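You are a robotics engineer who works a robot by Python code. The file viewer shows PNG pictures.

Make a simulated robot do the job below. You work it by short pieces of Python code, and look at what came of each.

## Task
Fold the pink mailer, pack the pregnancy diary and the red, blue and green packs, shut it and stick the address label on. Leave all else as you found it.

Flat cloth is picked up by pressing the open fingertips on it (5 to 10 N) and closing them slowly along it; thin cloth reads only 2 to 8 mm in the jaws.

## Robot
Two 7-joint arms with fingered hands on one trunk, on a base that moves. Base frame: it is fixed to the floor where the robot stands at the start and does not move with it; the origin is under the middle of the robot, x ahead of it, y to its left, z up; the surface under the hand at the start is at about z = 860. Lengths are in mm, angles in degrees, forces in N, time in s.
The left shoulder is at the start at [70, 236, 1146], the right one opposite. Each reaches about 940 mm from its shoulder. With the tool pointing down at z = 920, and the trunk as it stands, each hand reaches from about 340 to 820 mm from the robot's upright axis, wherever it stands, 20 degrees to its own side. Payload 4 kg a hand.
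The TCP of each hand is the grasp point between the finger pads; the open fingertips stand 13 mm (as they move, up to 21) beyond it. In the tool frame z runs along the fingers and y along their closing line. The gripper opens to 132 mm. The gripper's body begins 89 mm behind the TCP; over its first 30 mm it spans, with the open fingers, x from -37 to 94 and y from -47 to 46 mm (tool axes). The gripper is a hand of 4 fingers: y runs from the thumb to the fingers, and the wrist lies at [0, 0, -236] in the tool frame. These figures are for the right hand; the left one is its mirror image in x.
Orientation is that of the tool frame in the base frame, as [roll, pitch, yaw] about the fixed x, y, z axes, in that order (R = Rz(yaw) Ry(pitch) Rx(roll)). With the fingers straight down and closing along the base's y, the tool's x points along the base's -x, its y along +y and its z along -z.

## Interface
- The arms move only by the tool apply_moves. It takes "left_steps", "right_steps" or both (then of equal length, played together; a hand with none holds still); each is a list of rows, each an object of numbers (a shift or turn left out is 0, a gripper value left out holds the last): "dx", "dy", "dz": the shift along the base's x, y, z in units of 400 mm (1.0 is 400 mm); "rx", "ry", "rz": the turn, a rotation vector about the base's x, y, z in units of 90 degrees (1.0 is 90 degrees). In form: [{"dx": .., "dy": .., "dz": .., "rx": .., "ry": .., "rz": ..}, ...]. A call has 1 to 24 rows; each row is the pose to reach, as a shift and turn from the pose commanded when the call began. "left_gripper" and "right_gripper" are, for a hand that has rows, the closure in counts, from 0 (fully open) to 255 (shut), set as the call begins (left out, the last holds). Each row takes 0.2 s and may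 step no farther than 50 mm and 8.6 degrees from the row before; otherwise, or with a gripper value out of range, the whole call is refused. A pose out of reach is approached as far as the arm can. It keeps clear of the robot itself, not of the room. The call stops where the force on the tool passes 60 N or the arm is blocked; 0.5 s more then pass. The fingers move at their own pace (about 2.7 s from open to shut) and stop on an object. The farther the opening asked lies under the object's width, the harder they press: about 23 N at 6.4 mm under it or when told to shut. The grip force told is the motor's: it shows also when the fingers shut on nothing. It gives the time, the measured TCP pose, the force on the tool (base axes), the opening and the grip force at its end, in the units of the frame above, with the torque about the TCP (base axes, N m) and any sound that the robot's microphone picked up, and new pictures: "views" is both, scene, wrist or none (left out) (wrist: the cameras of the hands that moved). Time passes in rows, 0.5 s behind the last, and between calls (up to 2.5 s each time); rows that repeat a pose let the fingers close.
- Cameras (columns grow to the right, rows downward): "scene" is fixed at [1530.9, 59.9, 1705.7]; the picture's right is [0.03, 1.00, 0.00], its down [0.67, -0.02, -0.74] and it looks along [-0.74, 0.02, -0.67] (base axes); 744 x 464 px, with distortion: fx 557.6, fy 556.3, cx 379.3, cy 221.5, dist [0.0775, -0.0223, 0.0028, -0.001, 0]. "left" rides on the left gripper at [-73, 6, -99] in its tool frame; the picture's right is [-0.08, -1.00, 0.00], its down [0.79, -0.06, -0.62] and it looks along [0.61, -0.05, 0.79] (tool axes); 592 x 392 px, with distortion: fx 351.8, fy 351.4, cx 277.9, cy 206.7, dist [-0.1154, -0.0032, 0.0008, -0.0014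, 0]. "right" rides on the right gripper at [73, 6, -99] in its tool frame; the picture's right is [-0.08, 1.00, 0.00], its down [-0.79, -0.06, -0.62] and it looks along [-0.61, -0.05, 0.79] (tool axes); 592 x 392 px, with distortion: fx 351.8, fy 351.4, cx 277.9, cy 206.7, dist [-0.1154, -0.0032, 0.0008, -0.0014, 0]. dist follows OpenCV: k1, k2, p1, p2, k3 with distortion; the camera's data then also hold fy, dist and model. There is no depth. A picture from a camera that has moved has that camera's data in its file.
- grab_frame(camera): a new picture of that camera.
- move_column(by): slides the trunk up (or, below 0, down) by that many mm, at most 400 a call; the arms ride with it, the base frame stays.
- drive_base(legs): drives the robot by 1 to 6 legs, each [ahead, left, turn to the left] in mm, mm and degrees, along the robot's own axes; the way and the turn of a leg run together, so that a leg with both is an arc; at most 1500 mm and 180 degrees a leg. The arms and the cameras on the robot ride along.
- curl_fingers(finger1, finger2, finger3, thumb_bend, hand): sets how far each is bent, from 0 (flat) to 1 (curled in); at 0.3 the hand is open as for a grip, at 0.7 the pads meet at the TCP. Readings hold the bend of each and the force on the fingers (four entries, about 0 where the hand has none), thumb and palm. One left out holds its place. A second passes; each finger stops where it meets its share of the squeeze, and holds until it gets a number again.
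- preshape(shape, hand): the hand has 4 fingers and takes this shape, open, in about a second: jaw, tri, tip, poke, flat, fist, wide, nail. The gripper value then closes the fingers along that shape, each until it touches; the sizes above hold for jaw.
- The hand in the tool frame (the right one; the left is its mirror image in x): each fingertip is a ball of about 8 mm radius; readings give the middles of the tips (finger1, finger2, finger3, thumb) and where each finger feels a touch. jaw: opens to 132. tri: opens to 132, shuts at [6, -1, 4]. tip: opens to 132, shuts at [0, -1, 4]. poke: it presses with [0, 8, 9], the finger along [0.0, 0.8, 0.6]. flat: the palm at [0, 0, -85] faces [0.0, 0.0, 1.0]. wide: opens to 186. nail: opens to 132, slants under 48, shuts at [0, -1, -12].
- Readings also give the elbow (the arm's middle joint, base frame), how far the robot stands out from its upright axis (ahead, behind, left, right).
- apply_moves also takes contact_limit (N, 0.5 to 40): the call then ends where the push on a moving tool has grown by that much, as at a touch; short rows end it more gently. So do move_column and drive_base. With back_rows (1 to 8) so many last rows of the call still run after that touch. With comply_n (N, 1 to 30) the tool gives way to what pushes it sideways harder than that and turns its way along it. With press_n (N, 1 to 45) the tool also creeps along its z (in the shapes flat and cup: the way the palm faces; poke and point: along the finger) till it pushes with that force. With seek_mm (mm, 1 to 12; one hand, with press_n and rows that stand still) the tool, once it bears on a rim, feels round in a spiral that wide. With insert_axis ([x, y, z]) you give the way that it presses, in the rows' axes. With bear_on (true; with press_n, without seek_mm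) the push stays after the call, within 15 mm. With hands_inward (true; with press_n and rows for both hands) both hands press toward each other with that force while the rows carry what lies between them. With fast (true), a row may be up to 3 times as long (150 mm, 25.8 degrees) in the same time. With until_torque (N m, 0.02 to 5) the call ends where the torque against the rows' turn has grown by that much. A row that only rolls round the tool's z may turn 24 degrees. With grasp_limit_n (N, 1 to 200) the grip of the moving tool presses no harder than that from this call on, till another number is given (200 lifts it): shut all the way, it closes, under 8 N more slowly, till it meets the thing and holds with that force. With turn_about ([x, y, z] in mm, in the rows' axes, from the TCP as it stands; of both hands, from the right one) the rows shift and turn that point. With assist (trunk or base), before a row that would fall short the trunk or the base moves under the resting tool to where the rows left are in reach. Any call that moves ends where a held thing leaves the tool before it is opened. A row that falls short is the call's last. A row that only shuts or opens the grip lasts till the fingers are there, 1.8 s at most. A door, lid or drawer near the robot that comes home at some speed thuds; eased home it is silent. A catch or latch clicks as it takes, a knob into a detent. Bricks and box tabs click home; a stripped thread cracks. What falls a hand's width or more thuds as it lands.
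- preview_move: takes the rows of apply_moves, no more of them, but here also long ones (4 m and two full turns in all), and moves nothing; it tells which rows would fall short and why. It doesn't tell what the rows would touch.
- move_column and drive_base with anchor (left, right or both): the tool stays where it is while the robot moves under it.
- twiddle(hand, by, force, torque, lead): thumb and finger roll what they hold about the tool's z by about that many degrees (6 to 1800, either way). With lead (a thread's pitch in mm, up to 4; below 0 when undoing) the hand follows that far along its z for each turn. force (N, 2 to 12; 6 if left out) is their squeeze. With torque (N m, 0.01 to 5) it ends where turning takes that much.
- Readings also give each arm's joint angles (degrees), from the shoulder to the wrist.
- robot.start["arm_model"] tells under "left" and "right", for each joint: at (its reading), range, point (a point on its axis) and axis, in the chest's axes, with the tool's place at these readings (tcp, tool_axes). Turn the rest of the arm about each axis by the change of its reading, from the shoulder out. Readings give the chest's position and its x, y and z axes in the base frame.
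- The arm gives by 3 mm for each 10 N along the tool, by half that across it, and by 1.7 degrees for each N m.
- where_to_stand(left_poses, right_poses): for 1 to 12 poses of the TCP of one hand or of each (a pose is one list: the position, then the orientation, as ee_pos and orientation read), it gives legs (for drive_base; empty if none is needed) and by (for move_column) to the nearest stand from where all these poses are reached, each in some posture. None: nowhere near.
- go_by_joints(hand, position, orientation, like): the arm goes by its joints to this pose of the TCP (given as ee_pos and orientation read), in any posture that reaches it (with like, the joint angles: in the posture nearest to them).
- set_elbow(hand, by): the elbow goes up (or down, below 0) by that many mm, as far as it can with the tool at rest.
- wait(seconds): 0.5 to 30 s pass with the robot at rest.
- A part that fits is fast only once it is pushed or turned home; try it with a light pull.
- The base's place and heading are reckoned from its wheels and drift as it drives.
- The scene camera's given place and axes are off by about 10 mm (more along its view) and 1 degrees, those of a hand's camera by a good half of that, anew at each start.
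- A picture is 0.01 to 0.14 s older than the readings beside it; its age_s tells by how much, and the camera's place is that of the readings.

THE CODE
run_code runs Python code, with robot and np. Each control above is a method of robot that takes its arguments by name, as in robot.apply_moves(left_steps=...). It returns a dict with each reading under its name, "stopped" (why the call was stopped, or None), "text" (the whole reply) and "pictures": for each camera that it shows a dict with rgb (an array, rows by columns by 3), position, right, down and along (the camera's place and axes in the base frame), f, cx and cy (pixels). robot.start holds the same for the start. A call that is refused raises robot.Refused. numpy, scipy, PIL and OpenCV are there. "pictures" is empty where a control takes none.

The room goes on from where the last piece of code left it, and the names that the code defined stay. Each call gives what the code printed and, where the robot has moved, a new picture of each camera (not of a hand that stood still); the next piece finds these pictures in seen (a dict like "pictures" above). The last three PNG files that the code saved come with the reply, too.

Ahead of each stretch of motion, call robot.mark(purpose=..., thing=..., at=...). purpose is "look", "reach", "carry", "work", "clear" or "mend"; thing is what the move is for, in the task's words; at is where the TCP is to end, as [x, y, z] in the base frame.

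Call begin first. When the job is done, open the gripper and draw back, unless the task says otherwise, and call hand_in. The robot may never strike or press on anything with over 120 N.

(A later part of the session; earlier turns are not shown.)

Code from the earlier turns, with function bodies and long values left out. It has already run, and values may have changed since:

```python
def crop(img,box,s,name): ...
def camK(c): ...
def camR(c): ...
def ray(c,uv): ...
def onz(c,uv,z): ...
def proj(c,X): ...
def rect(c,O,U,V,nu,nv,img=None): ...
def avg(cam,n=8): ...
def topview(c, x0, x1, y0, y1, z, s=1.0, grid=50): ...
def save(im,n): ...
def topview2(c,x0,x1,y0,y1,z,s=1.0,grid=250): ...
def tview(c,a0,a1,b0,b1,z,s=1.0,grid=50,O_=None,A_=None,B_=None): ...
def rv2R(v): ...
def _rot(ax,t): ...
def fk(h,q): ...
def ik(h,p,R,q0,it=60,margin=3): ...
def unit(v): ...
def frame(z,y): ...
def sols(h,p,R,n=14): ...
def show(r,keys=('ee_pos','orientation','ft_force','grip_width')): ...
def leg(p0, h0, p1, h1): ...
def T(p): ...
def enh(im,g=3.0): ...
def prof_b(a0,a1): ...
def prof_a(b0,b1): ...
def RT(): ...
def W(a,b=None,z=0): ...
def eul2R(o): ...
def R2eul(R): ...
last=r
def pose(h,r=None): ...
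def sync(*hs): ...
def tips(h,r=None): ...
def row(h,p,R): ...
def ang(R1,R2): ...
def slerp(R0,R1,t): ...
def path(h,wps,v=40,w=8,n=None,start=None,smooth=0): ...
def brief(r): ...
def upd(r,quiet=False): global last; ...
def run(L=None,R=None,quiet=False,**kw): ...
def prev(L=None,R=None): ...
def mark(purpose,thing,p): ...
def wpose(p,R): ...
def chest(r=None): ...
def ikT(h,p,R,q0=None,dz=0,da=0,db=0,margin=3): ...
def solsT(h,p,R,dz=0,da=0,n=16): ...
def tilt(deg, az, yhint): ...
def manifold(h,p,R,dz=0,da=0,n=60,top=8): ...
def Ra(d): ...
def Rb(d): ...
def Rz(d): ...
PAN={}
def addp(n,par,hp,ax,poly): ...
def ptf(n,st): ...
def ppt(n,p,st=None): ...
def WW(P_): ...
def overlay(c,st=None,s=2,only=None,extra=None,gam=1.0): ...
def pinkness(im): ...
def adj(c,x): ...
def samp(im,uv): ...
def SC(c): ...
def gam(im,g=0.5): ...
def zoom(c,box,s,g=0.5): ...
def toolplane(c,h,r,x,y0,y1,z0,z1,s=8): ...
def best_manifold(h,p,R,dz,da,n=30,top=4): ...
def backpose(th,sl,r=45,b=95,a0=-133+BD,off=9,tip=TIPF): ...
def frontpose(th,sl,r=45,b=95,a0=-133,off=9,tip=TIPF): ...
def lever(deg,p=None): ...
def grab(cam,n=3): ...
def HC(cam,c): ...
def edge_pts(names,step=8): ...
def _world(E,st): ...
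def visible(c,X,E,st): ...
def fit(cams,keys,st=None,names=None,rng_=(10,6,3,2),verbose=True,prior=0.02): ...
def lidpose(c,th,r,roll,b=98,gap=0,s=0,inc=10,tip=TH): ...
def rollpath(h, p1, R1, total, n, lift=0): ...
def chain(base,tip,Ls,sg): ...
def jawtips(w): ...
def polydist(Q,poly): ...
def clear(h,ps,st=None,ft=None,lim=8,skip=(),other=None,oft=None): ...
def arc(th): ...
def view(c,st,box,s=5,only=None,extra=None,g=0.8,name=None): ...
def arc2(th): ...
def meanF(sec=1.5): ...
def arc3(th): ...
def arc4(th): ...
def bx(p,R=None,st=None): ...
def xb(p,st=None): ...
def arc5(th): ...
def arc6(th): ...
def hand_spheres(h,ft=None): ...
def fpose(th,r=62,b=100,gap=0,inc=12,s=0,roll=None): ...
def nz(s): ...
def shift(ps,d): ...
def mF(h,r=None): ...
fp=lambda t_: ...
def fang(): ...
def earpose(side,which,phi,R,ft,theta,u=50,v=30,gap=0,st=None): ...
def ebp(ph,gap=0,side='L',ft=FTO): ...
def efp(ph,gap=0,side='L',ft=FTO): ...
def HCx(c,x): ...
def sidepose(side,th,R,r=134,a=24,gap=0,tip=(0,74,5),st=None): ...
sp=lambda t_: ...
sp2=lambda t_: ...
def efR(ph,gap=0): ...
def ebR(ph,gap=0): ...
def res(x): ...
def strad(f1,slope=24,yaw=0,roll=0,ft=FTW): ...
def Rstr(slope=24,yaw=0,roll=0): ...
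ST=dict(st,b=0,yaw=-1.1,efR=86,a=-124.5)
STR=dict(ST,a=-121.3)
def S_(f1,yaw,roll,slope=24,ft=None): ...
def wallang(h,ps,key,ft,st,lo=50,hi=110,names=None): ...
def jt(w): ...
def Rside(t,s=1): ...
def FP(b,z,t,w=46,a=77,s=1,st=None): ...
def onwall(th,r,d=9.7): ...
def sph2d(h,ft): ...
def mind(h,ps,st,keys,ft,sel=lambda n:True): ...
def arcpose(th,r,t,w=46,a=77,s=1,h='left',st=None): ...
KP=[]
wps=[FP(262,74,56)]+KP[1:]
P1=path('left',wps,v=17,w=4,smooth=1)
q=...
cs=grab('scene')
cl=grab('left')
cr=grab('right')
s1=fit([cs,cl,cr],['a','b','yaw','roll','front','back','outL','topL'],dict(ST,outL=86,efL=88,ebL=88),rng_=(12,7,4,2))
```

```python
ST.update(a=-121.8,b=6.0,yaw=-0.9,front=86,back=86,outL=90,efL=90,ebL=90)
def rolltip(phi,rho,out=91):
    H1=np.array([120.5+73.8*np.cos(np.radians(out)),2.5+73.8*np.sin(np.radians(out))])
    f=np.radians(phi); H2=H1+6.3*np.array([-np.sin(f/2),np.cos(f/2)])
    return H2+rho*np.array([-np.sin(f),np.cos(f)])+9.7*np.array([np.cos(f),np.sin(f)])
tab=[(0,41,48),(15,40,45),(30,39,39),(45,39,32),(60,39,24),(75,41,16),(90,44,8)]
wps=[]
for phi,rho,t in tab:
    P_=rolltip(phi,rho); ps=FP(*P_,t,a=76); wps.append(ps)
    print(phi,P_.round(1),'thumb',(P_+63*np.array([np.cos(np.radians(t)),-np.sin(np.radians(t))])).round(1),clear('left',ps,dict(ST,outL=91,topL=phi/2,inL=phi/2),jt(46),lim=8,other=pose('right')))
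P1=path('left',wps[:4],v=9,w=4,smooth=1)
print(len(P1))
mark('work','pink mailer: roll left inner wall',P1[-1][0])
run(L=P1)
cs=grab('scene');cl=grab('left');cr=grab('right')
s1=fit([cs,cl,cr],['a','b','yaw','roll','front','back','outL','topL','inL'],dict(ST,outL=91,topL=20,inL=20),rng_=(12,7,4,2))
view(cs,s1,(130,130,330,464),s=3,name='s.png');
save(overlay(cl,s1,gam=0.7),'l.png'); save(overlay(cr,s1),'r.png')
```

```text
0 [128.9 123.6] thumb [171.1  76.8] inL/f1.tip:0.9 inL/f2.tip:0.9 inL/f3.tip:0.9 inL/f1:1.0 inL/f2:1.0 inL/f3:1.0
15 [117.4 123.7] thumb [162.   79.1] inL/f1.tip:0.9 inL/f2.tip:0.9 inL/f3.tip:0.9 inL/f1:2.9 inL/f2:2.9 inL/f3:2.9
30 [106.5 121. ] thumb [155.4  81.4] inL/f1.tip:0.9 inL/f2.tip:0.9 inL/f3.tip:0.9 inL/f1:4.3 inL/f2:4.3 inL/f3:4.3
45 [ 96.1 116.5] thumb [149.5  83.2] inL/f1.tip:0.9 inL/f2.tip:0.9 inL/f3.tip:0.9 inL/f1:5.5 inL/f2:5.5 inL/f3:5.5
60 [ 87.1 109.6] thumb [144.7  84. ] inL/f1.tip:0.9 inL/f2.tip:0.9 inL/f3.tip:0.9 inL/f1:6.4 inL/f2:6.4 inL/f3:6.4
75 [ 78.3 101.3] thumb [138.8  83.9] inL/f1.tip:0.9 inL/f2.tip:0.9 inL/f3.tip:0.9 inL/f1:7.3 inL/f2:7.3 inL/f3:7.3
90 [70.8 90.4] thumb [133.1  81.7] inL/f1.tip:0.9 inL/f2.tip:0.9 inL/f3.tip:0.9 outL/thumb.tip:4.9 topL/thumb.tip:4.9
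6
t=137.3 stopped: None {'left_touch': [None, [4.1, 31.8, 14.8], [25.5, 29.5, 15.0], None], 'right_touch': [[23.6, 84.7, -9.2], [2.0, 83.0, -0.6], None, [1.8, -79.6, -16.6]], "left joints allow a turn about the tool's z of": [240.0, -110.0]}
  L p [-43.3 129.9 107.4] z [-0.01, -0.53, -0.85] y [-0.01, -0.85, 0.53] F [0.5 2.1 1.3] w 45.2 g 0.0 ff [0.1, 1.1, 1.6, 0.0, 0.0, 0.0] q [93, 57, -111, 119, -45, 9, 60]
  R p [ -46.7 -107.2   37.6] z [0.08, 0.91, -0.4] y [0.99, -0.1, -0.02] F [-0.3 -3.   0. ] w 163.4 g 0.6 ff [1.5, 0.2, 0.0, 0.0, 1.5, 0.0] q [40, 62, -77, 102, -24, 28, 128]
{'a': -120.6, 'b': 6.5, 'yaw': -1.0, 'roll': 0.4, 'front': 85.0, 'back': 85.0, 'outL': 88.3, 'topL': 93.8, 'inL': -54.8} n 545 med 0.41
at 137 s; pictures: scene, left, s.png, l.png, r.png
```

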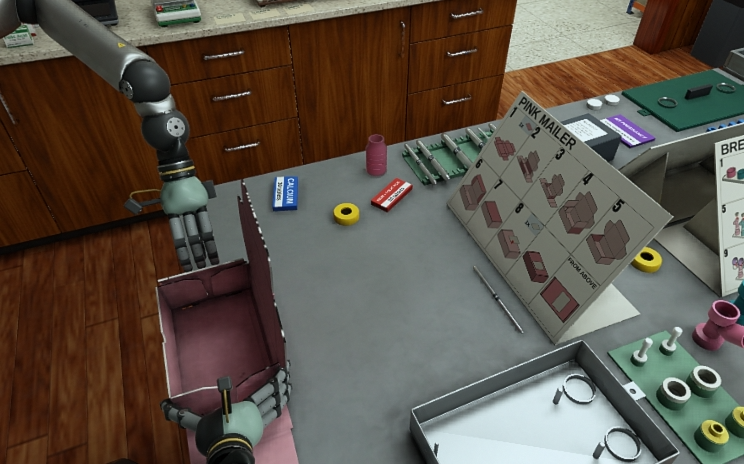

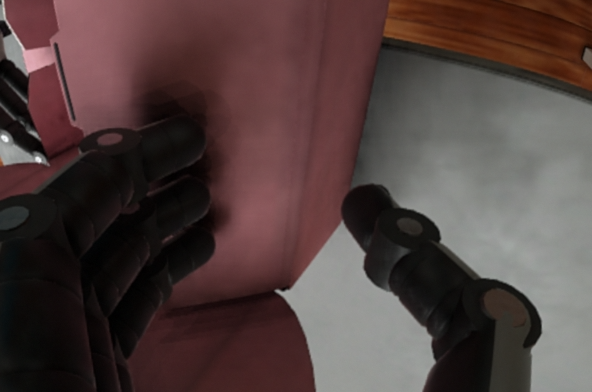

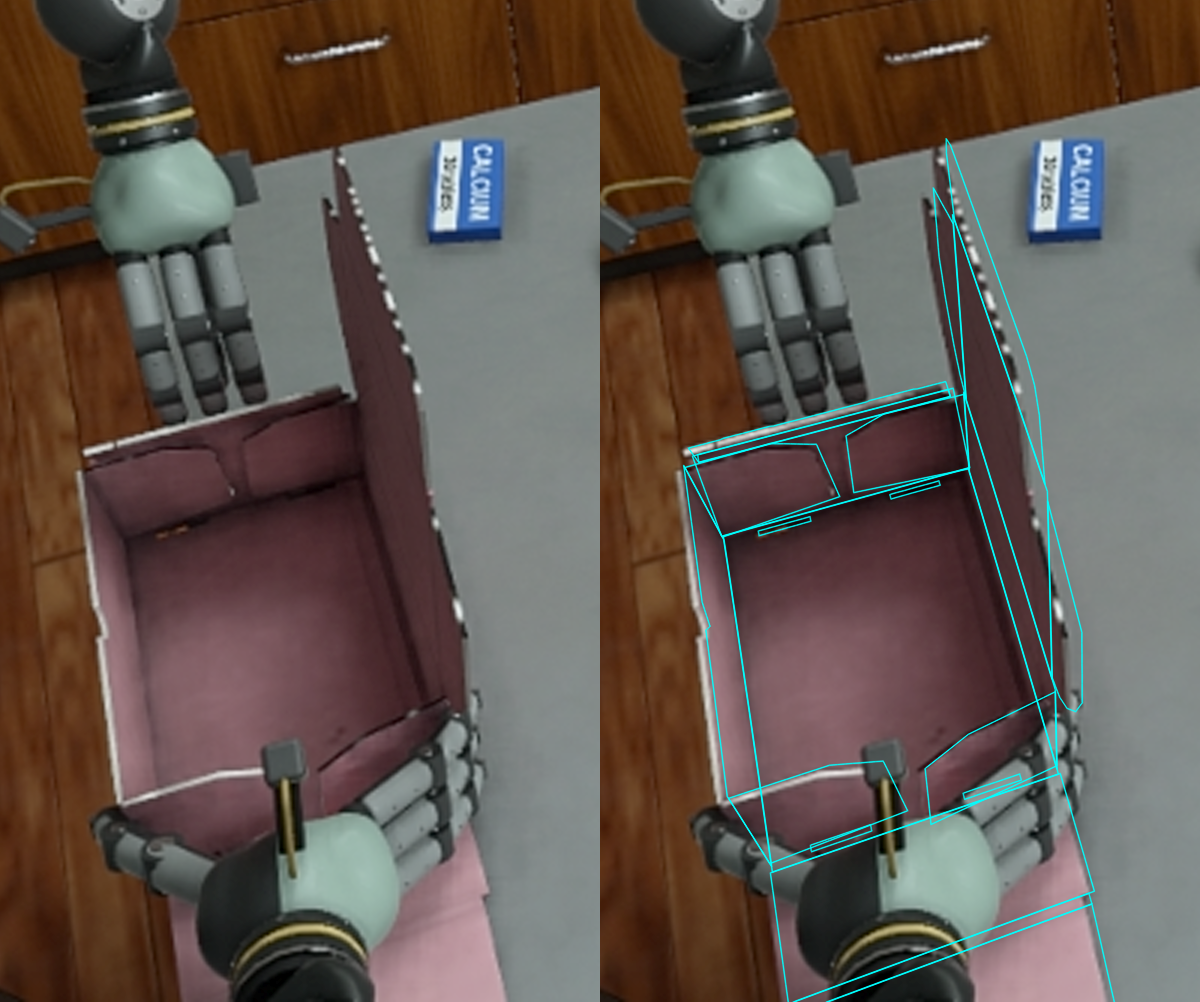

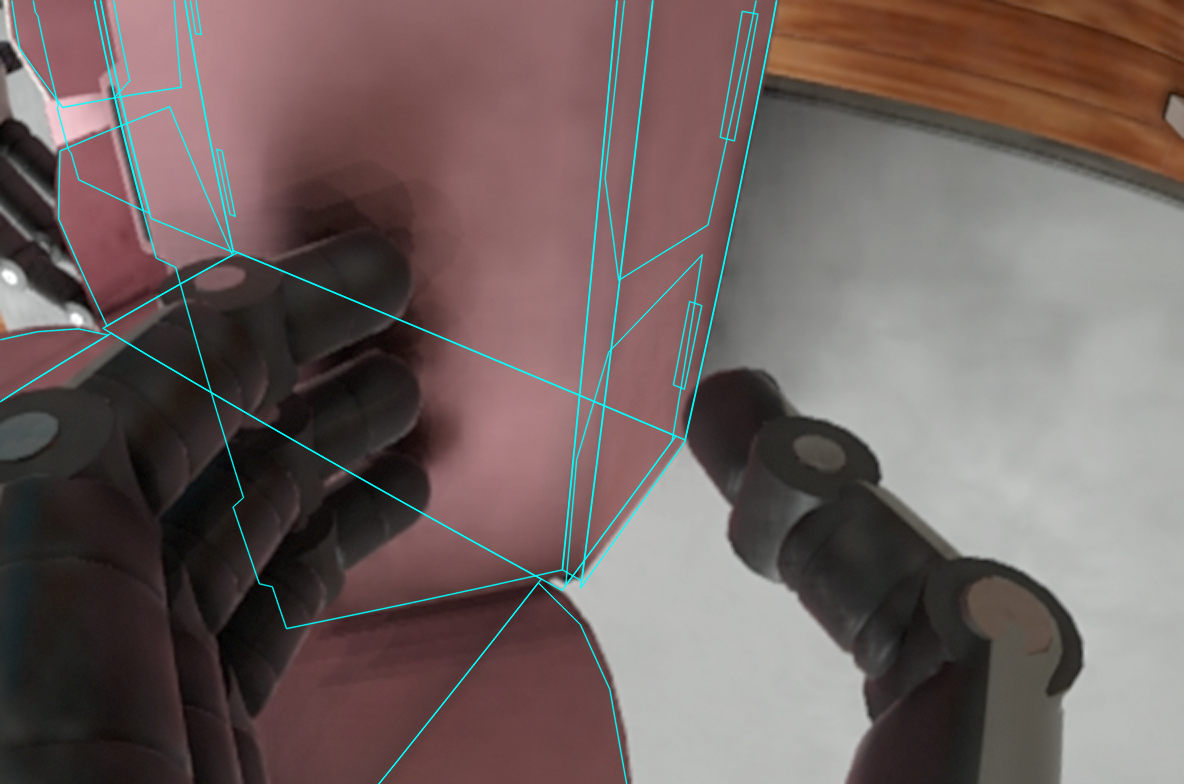

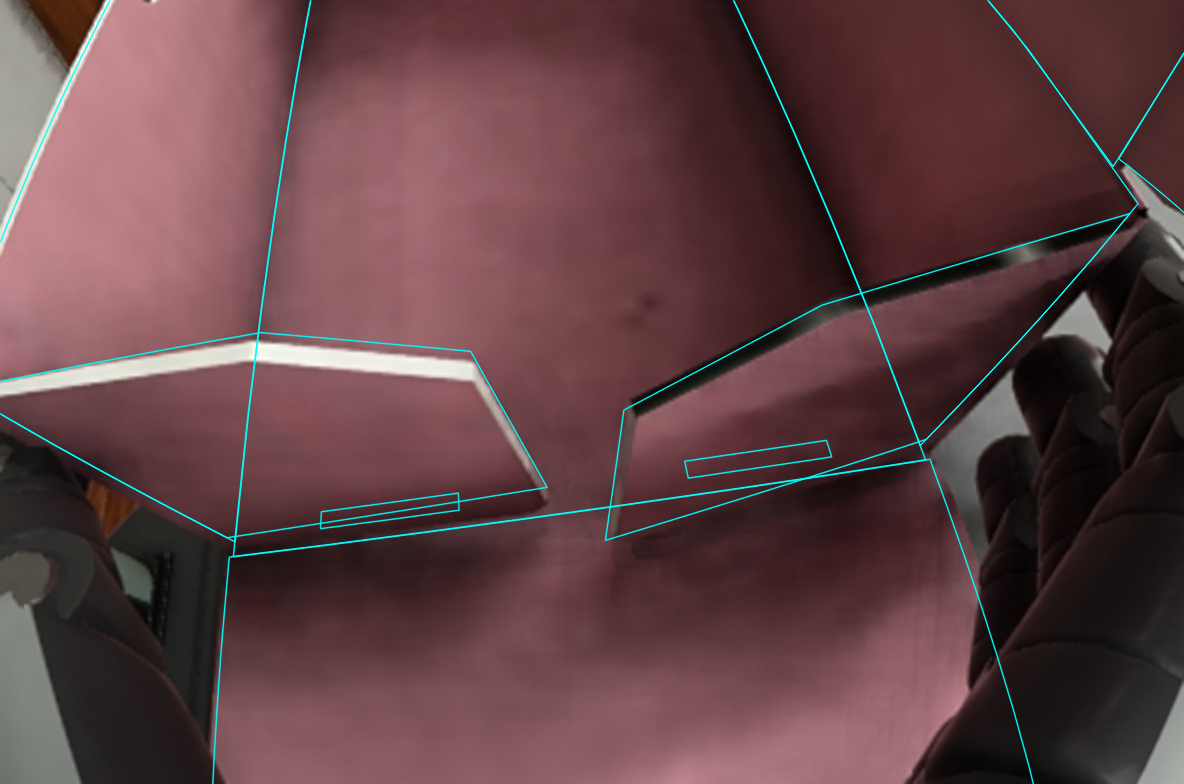

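```python
print(last['left_fingertips'])
ST.update(a=-121.5,b=6.3)
wps=[FP(*rolltip(phi,rho),t,a=76) for phi,rho,t in tab[4:]]+[FP(69.2,78,3,a=76),FP(68.5,64,0,a=76),FP(68.5,54,0,a=76)]
P1=path('left',wps,v=10,w=4.5,smooth=1)
print(len(P1))
for ps in P1: print(xb(ps[0]).round(),clear('left',ps,ST,jt(46),lim=12,skip=('inL','topL','efL','ebL'),other=pose('right')))
mark('work','pink mailer: roll left inner wall',P1[-1][0])
run(L=P1)
cs=grab('scene');cl=grab('left');cr=grab('right')
s1=fit([cs,cl,cr],['a','b','yaw','roll','front','back','outL','inL'],dict(ST,outL=90,topL=65,inL=62),rng_=(12,7,4,2))
view(cs,s1,(130,130,330,464),s=3,name='s.png');
save(overlay(cl,s1,gam=0.7),'l.png'); save(overlay(cr,s1),'r.png')
```

```text
[[-23.2, 30.9, 4.7], [0.7, 31.7, 5.0], [22.9, 30.2, 6.6], [-0.2, -32.9, 3.2]]
9
[ 76. 121. 103.] 
[ 76. 117. 101.] 
[ 76. 112.  99.] 
[ 76. 108.  96.] outL/thumb.tip:8.9
[ 76. 105.  92.] outL/thumb.tip:5.6
[ 76. 102.  86.] outL/thumb.tip:2.5 outL/thumb:10.6
[ 76. 100.  78.] outL/thumb.tip:1.1 outL/thumb:7.9
[ 76. 100.  69.] outL/thumb.tip:0.7 outL/thumb:7.0
[76. 99. 59.] outL/thumb.tip:0.5 outL/thumb:6.9
t=139.6 stopped: None {'left_touch': [[-27.4, 31.1, 14.3], None, None, None], 'right_touch': [[23.4, 84.8, -9.1], None, None, [1.6, -79.3, -16.2]], "left joints allow a turn about the tool's z of": [260.0, -90.0]}
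  L p [-45.2 103.7  62.8] z [0.0, -0.0, -1.0] y [-0.02, -1.0, 0.0] F [ 0.9 -0.2  2.6] w 46.1 g 0.1 ff [1.9, 0.1, 0.1, 0.1, 0.1, 0.0] q [96, 26, -115, 112, -67, -3, 84]
  R p [ -46.6 -106.7   37.6] z [0.08, 0.91, -0.41] y [0.99, -0.1, -0.02] F [-0.1  0.1  0.1] w 162.1 g 0.2 ff [1.0, 0.1, 0.0, 0.1, 0.6, 0.0] q [40, 62, -78, 102, -24, 28, 128]
{'a': -120.2, 'b': 6.9, 'yaw': -1.6, 'roll': -0.1, 'front': 87.4, 'back': 86.2, 'outL': 88.5, 'inL': 58.5} n 401 med 0.49
at 140 s; pictures: scene, left, s.png, l.png, r.png
```

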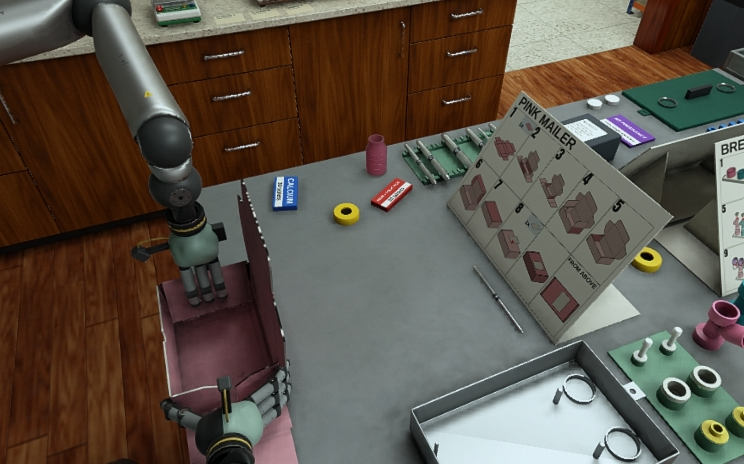

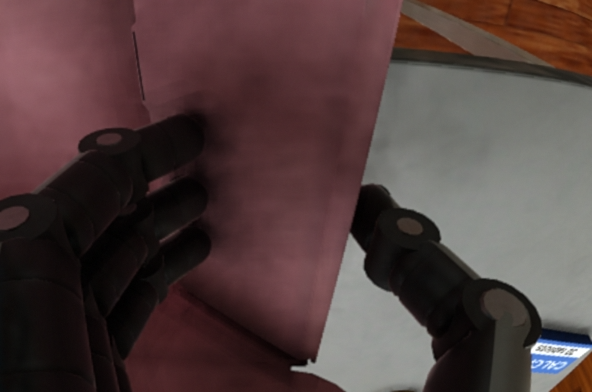

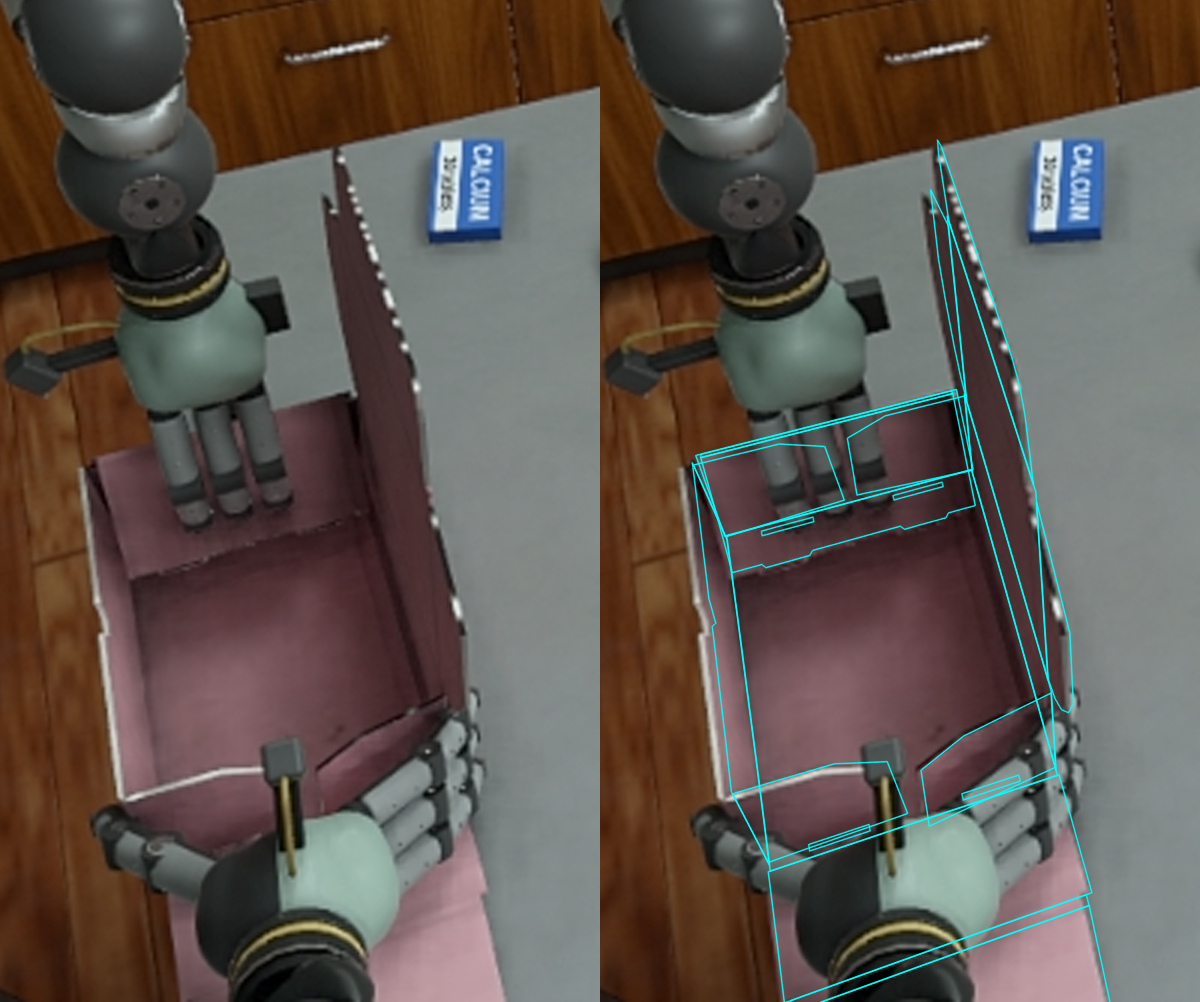

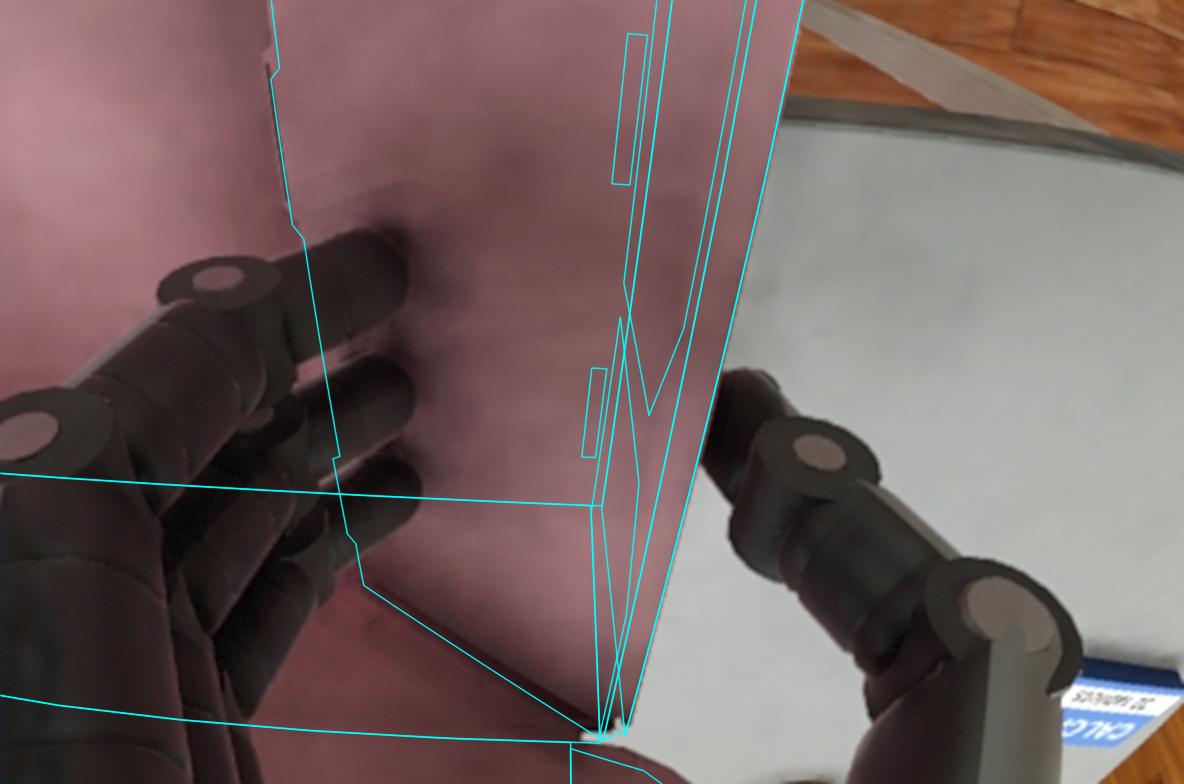

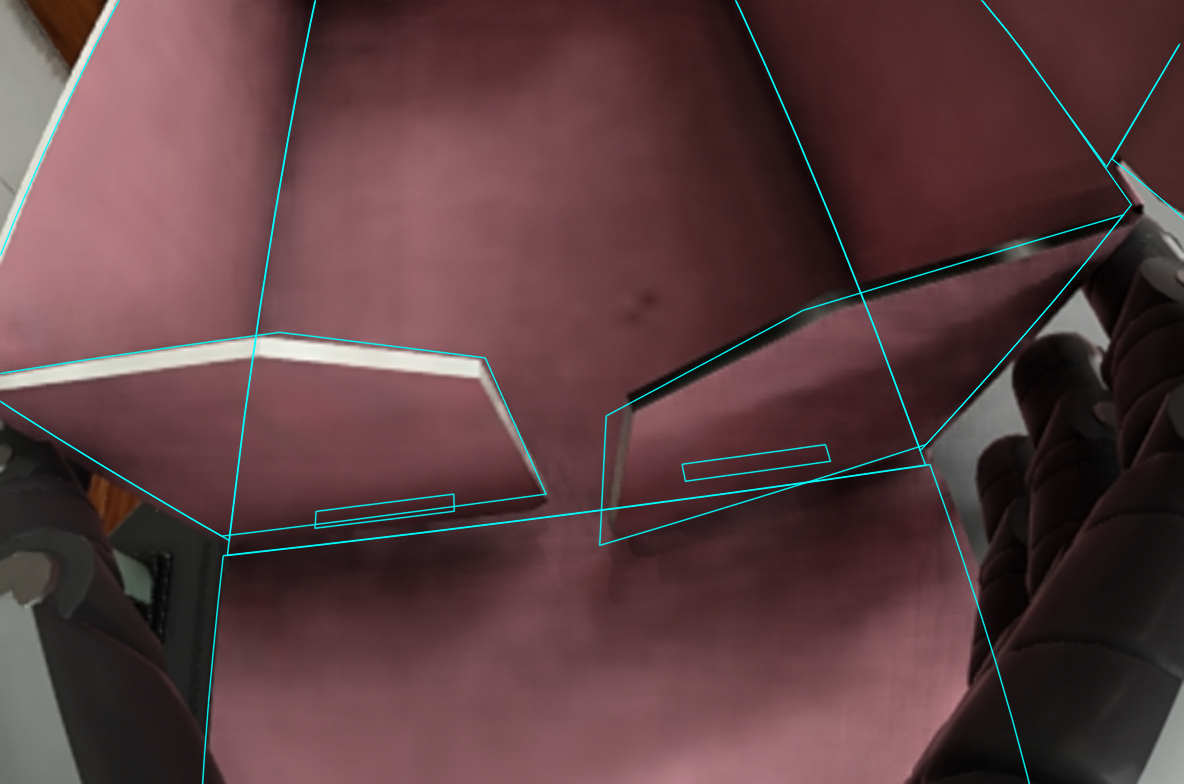

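```python
ST.update(a=-121,b=6.6,yaw=-1.3,topL=65,inL=60)
sync('left'); 
Rv=bx([0,0,0],Rside(0))[1]
P1=path('left',[(bx([76,108.5,42]),Rv)],n=3)
mark('work','pink mailer: roll left inner wall',P1[-1][0])
run(L=P1,left_gripper=int(255*(1-27/132)),grasp_limit_n=15)
print([xb(x).round(1).tolist() for x in tips('left')])
cs=grab('scene');cl=grab('left')
s1=fit([cs,cl],['a','b','yaw','outL','inL'],dict(ST,outL=90,topL=78,inL=75),rng_=(12,7,4,2))
view(cs,s1,(130,130,330,464),s=3,name='s.png');
save(overlay(cl,s1,gam=0.7),'l.png')
```

```text
t=140.7 stopped: None {'left_touch': [[-22.8, 21.2, 9.6], [0.5, 21.0, 8.1], [23.2, 20.2, 7.8], [-0.5, -14.3, 2.1]], 'right_touch': [[23.9, 82.2, -8.3], None, None, None], "left joints allow a turn about the tool's z of": [260.0, -90.0]}
  L p [-43.2 113.   40.2] z [-0.01, 0.0, -1.0] y [-0.03, -1.0, -0.0] F [-0.6 -1.5  1.5] w 37.2 g 5.3 ff [0.4, 0.6, 1.6, 0.0, 1.3, 0.0] q [94, 26, -116, 110, -66, -5, 81]
  R p [ -46.6 -107.    37.5] z [0.08, 0.91, -0.41] y [0.99, -0.1, -0.02] F [-0.3 -0.1  1. ] w 161.1 g 0.1 ff [0.4, 0.1, 0.0, 0.1, 0.2, 0.0] q [40, 62, -78, 102, -24, 28, 128]
[[52.4, 81.0, 34.8], [74.2, 81.1, 36.1], [98.6, 82.1, 33.8], [75.7, 131.8, 38.8]]
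{'a': -120.2, 'b': 8.4, 'yaw': -0.5, 'outL': 90.2, 'inL': 69.8} n 301 med 0.74
at 141 s; pictures: scene, left, s.png, l.png
```

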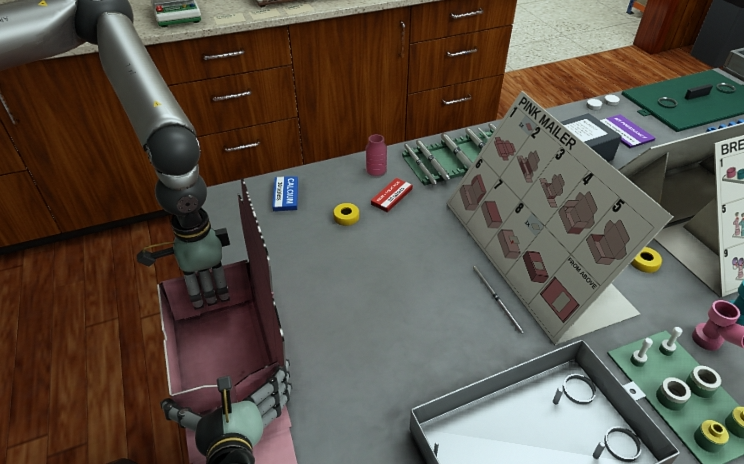

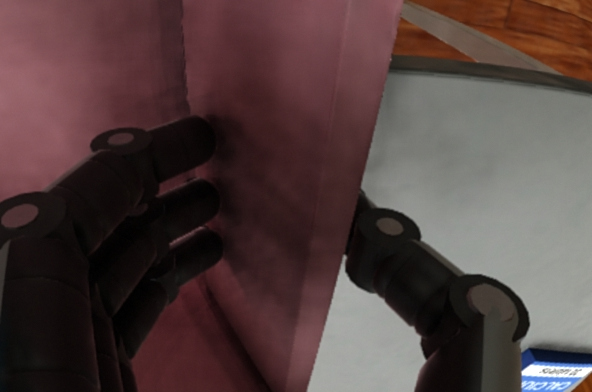

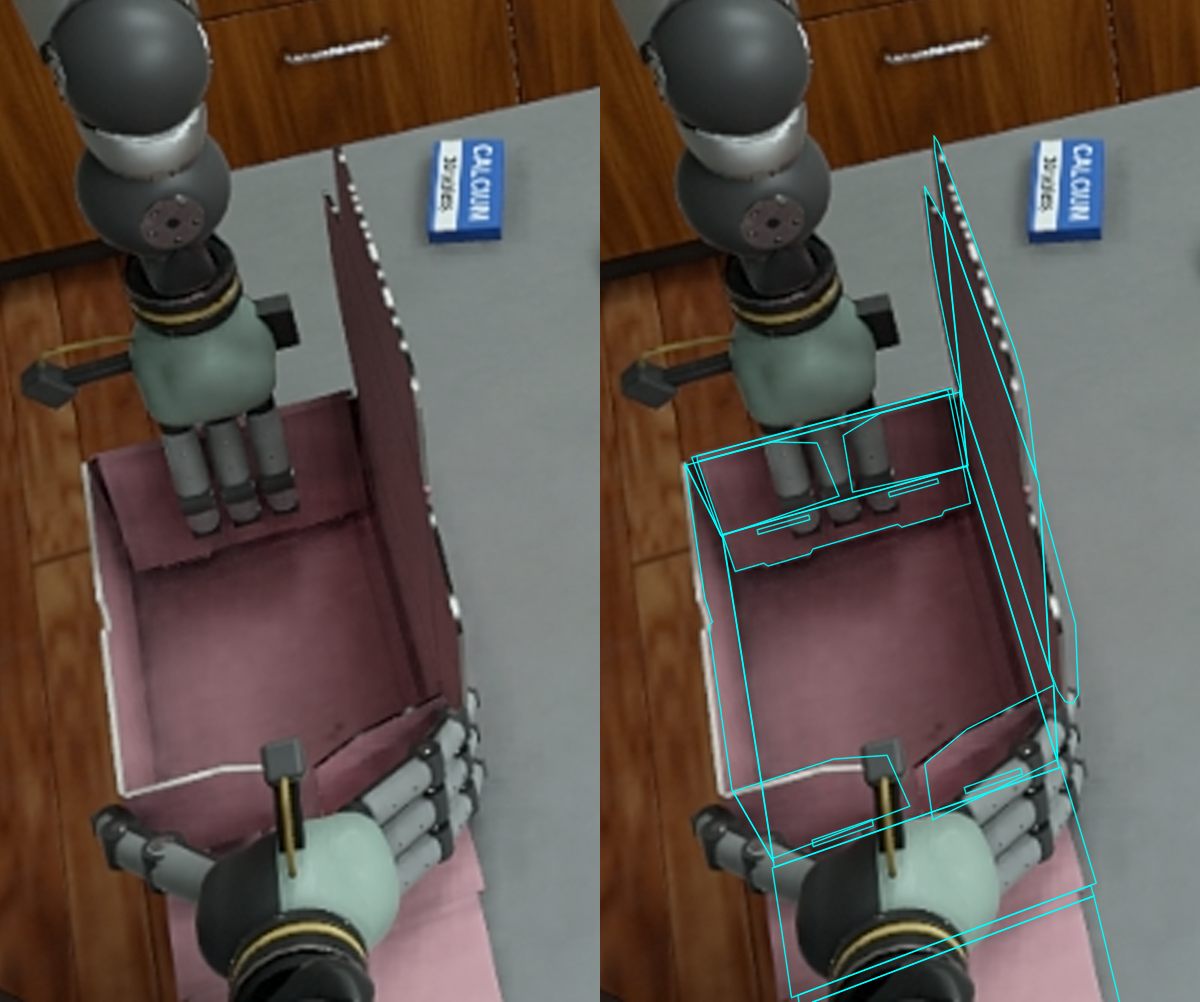

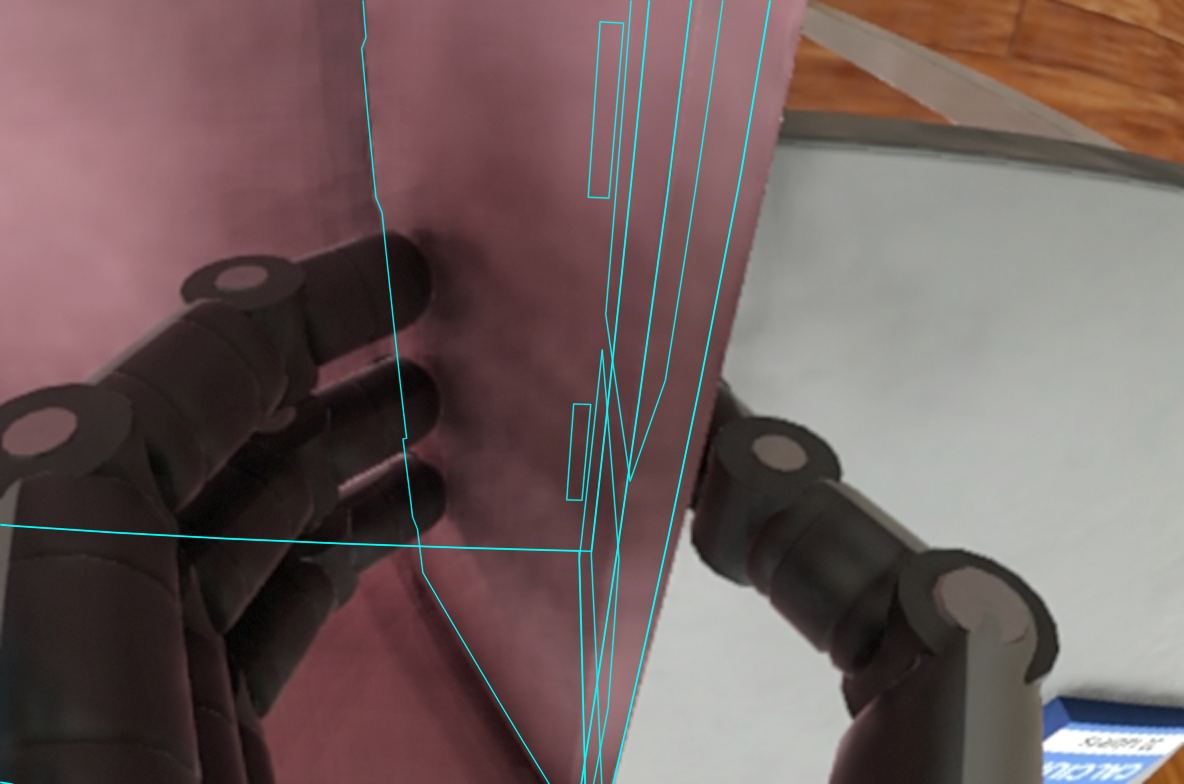

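```python
sync('left')
P1=path('left',[(bx([76,113,35]),Rv)],n=4)
mark('work','pink mailer: press left inner wall against the ears',P1[-1][0])
run(L=P1,left_gripper=255,grasp_limit_n=15)
print([xb(x).round(1).tolist() for x in tips('left')])
cs=grab('scene');cl=grab('left')
print(last['text'][:1500])
save(zoom(cs,(130,180,330,464),4,0.7),'s.png'); save(zoom(cl,(0,0,592,392),2,0.7),'l.png')
```

```text
t=142.1 stopped: None {'left_touch': [[-22.6, 13.4, 6.1], [0.1, 14.3, 6.7], [23.2, 14.5, 5.6], [0.3, -9.0, 3.4]], 'right_touch': [[23.6, 82.9, -7.9], None, None, None], "left joints allow a turn about the tool's z of": [260.0, -90.0]}
  L p [-42.4 118.3  36.6] z [0.0, 0.0, -1.0] y [-0.03, -1.0, -0.0] F [-1.2  1.4  4.5] w 25.1 g 14.6 ff [2.1, 3.1, 3.6, 0.0, 10.1, 0.0] q [94, 27, -117, 110, -66, -6, 80]
  R p [ -46.7 -107.1   37.6] z [0.08, 0.91, -0.4] y [0.99, -0.1, -0.02] F [-0.1 -1.3 -1.4] w 161.0 g 0.2 ff [0.7, 0.1, 0.0, 0.0, 0.1, 0.1] q [40, 62, -78, 102, -24, 28, 128]
[[53.9, 93.8, 32.6], [76.4, 93.1, 31.2], [99.8, 94.7, 32.0], [76.0, 130.0, 34.2]]
t: 142.1
left_ee_pos: [807.0, -227.4, 896.6]
left_orientation: [-179.9, -0.1, 109.6]
left_ft_force: [-0.9, -1.6, 4.5]
left_moment: [0.04, -0.05, -0.03]
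left_grip_width: 25.1
left_grip_force: 14.6
left_shape: jaw
left_bend: [0.63, 0.63, 0.63, 0.64]
left_finger forces: [2.1, 3.1, 3.6, 0.0, 10.1, 0.0]
left_fingertips: [[-22.1, 19.7, 3.9], [0.4, 20.4, 5.4], [23.8, 18.7, 4.6], [-0.1, -16.5, 2.4]]
left_touch: [[-22.6, 13.4, 6.1], [0.1, 14.3, 6.7], [23.2, 14.5, 5.6], [0.3, -9.0, 3.4]]
left_joint angles: [93.5, 27.0, -116.6, 110.3, -65.5, -5.7, 80.0]
left_elbow: [593.8, -366.9, 1330.9]
right_ee_pos: [1018.9, -150.4, 897.6]
right_orientation: [-176.8, -66.1, -167.6]
right_ft_force: [1.2, 0.4, -1.4]
right_moment: [0.01, 0.05, 0.0]
right_grip_width: 161.0
right_grip_force: 0.2
right_shape: wide
right_bend: [0.14, 0.16, 0.16, 0.03]
right_finger forces: [0.7, 0.1, 0.0, 0.0, 0.1, 0.1]
right_fingertips: [[23.1, 90.4, -5.6], [0.7, 89.3, -4.2], [-22.6, 89.1, -4.1], [0.4, -91.7, -6.5]]
right_touch: [[23.6, 82.9, -7.9], -, -, -]
right_joint angles: [40.5, 61.5, -77.5, 102.3, -23.8, 27.7, 127.5]
right_elbow: [1498.6, -227.7, 1184.3]
left joints allow a turn about the tool's z of: [260.0, -90.0]
trunk travel left (down, up): [-803.0, 137.0]
robot x, y, heading: [1078.0, -599.7, 111.1]
stands out: [545.0, 288.0, 442.0, 603.0]
chest position: [1078.6, -598.2, 1325.9]
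chest axes: [[-0.3594, 0.9332, -0.0027], [-0.9332, -0.3594, 0.0008], [-0.0002, 0.0029, 1.0]]
at 142 s; pictures: scene, left, s.png, l.png
```

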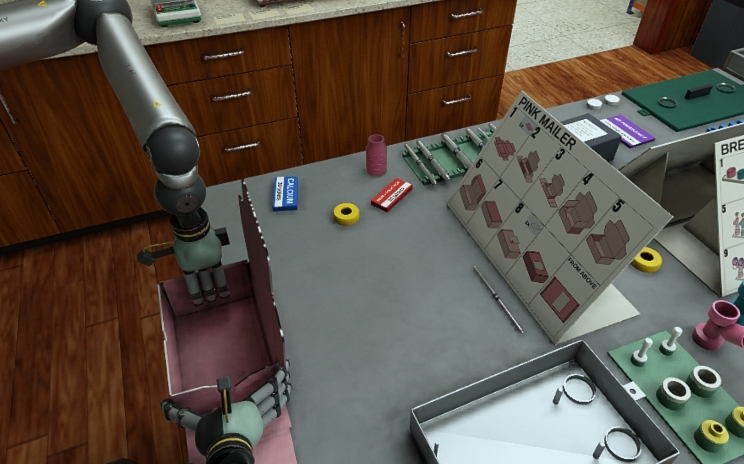

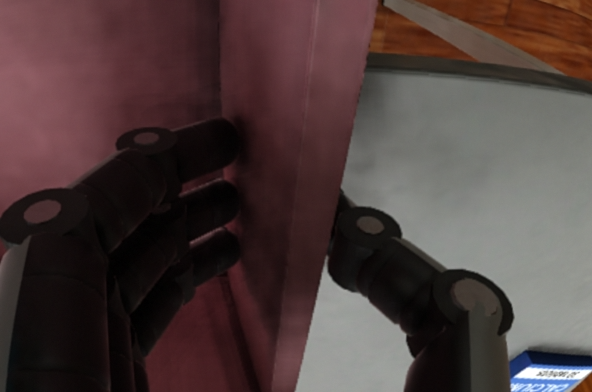

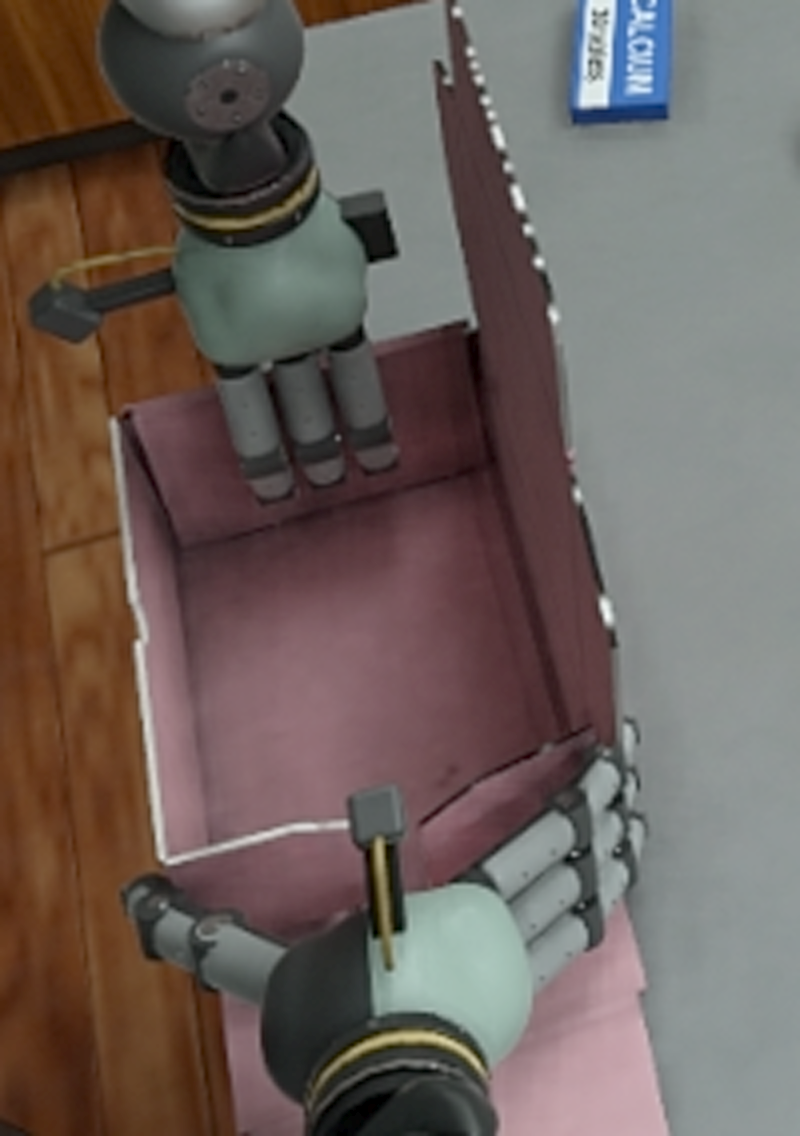

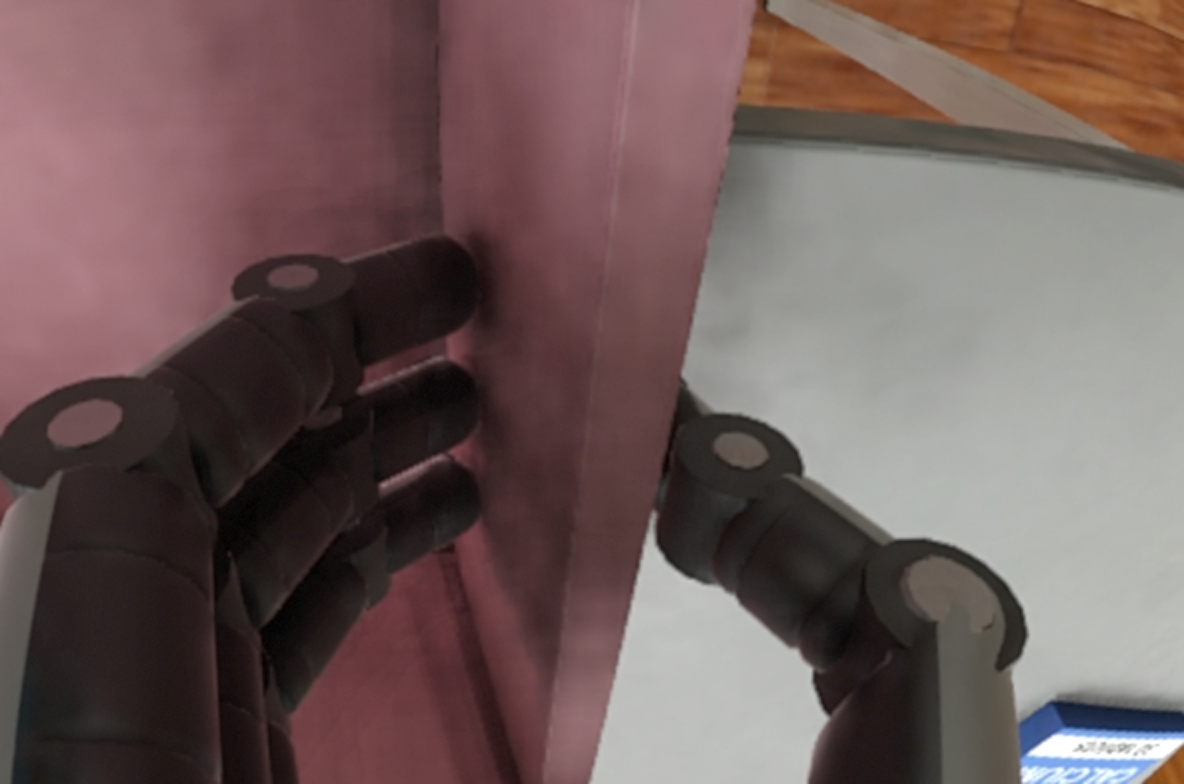

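```python
r=robot.grab_frame(camera='left'); print({k:r[k] for k in r if k.startswith('left') and k not in('left_joint angles',)} if 'left_grip_width' in r else r.keys())
cs=grab('scene',5);cl=grab('left',5)
s1=fit([cs,cl],['a','b','yaw','outL','topL','inL'],dict(ST,outL=91,topL=88,inL=76),rng_=(8,5,3,2))
view(cs,s1,(140,240,270,330),s=6,name='s.png',g=0.6);
save(overlay(cl,s1,gam=0.6),'l.png')
```

```text
dict_keys(['stopped', 'text', 'taken', 'pictures'])
{'a': -119.6, 'b': 10.1, 'yaw': -2.2, 'outL': 94.4, 'topL': 6.7, 'inL': 152.7} n 304 med 0.52
at 142 s; pictures: s.png, l.png
```

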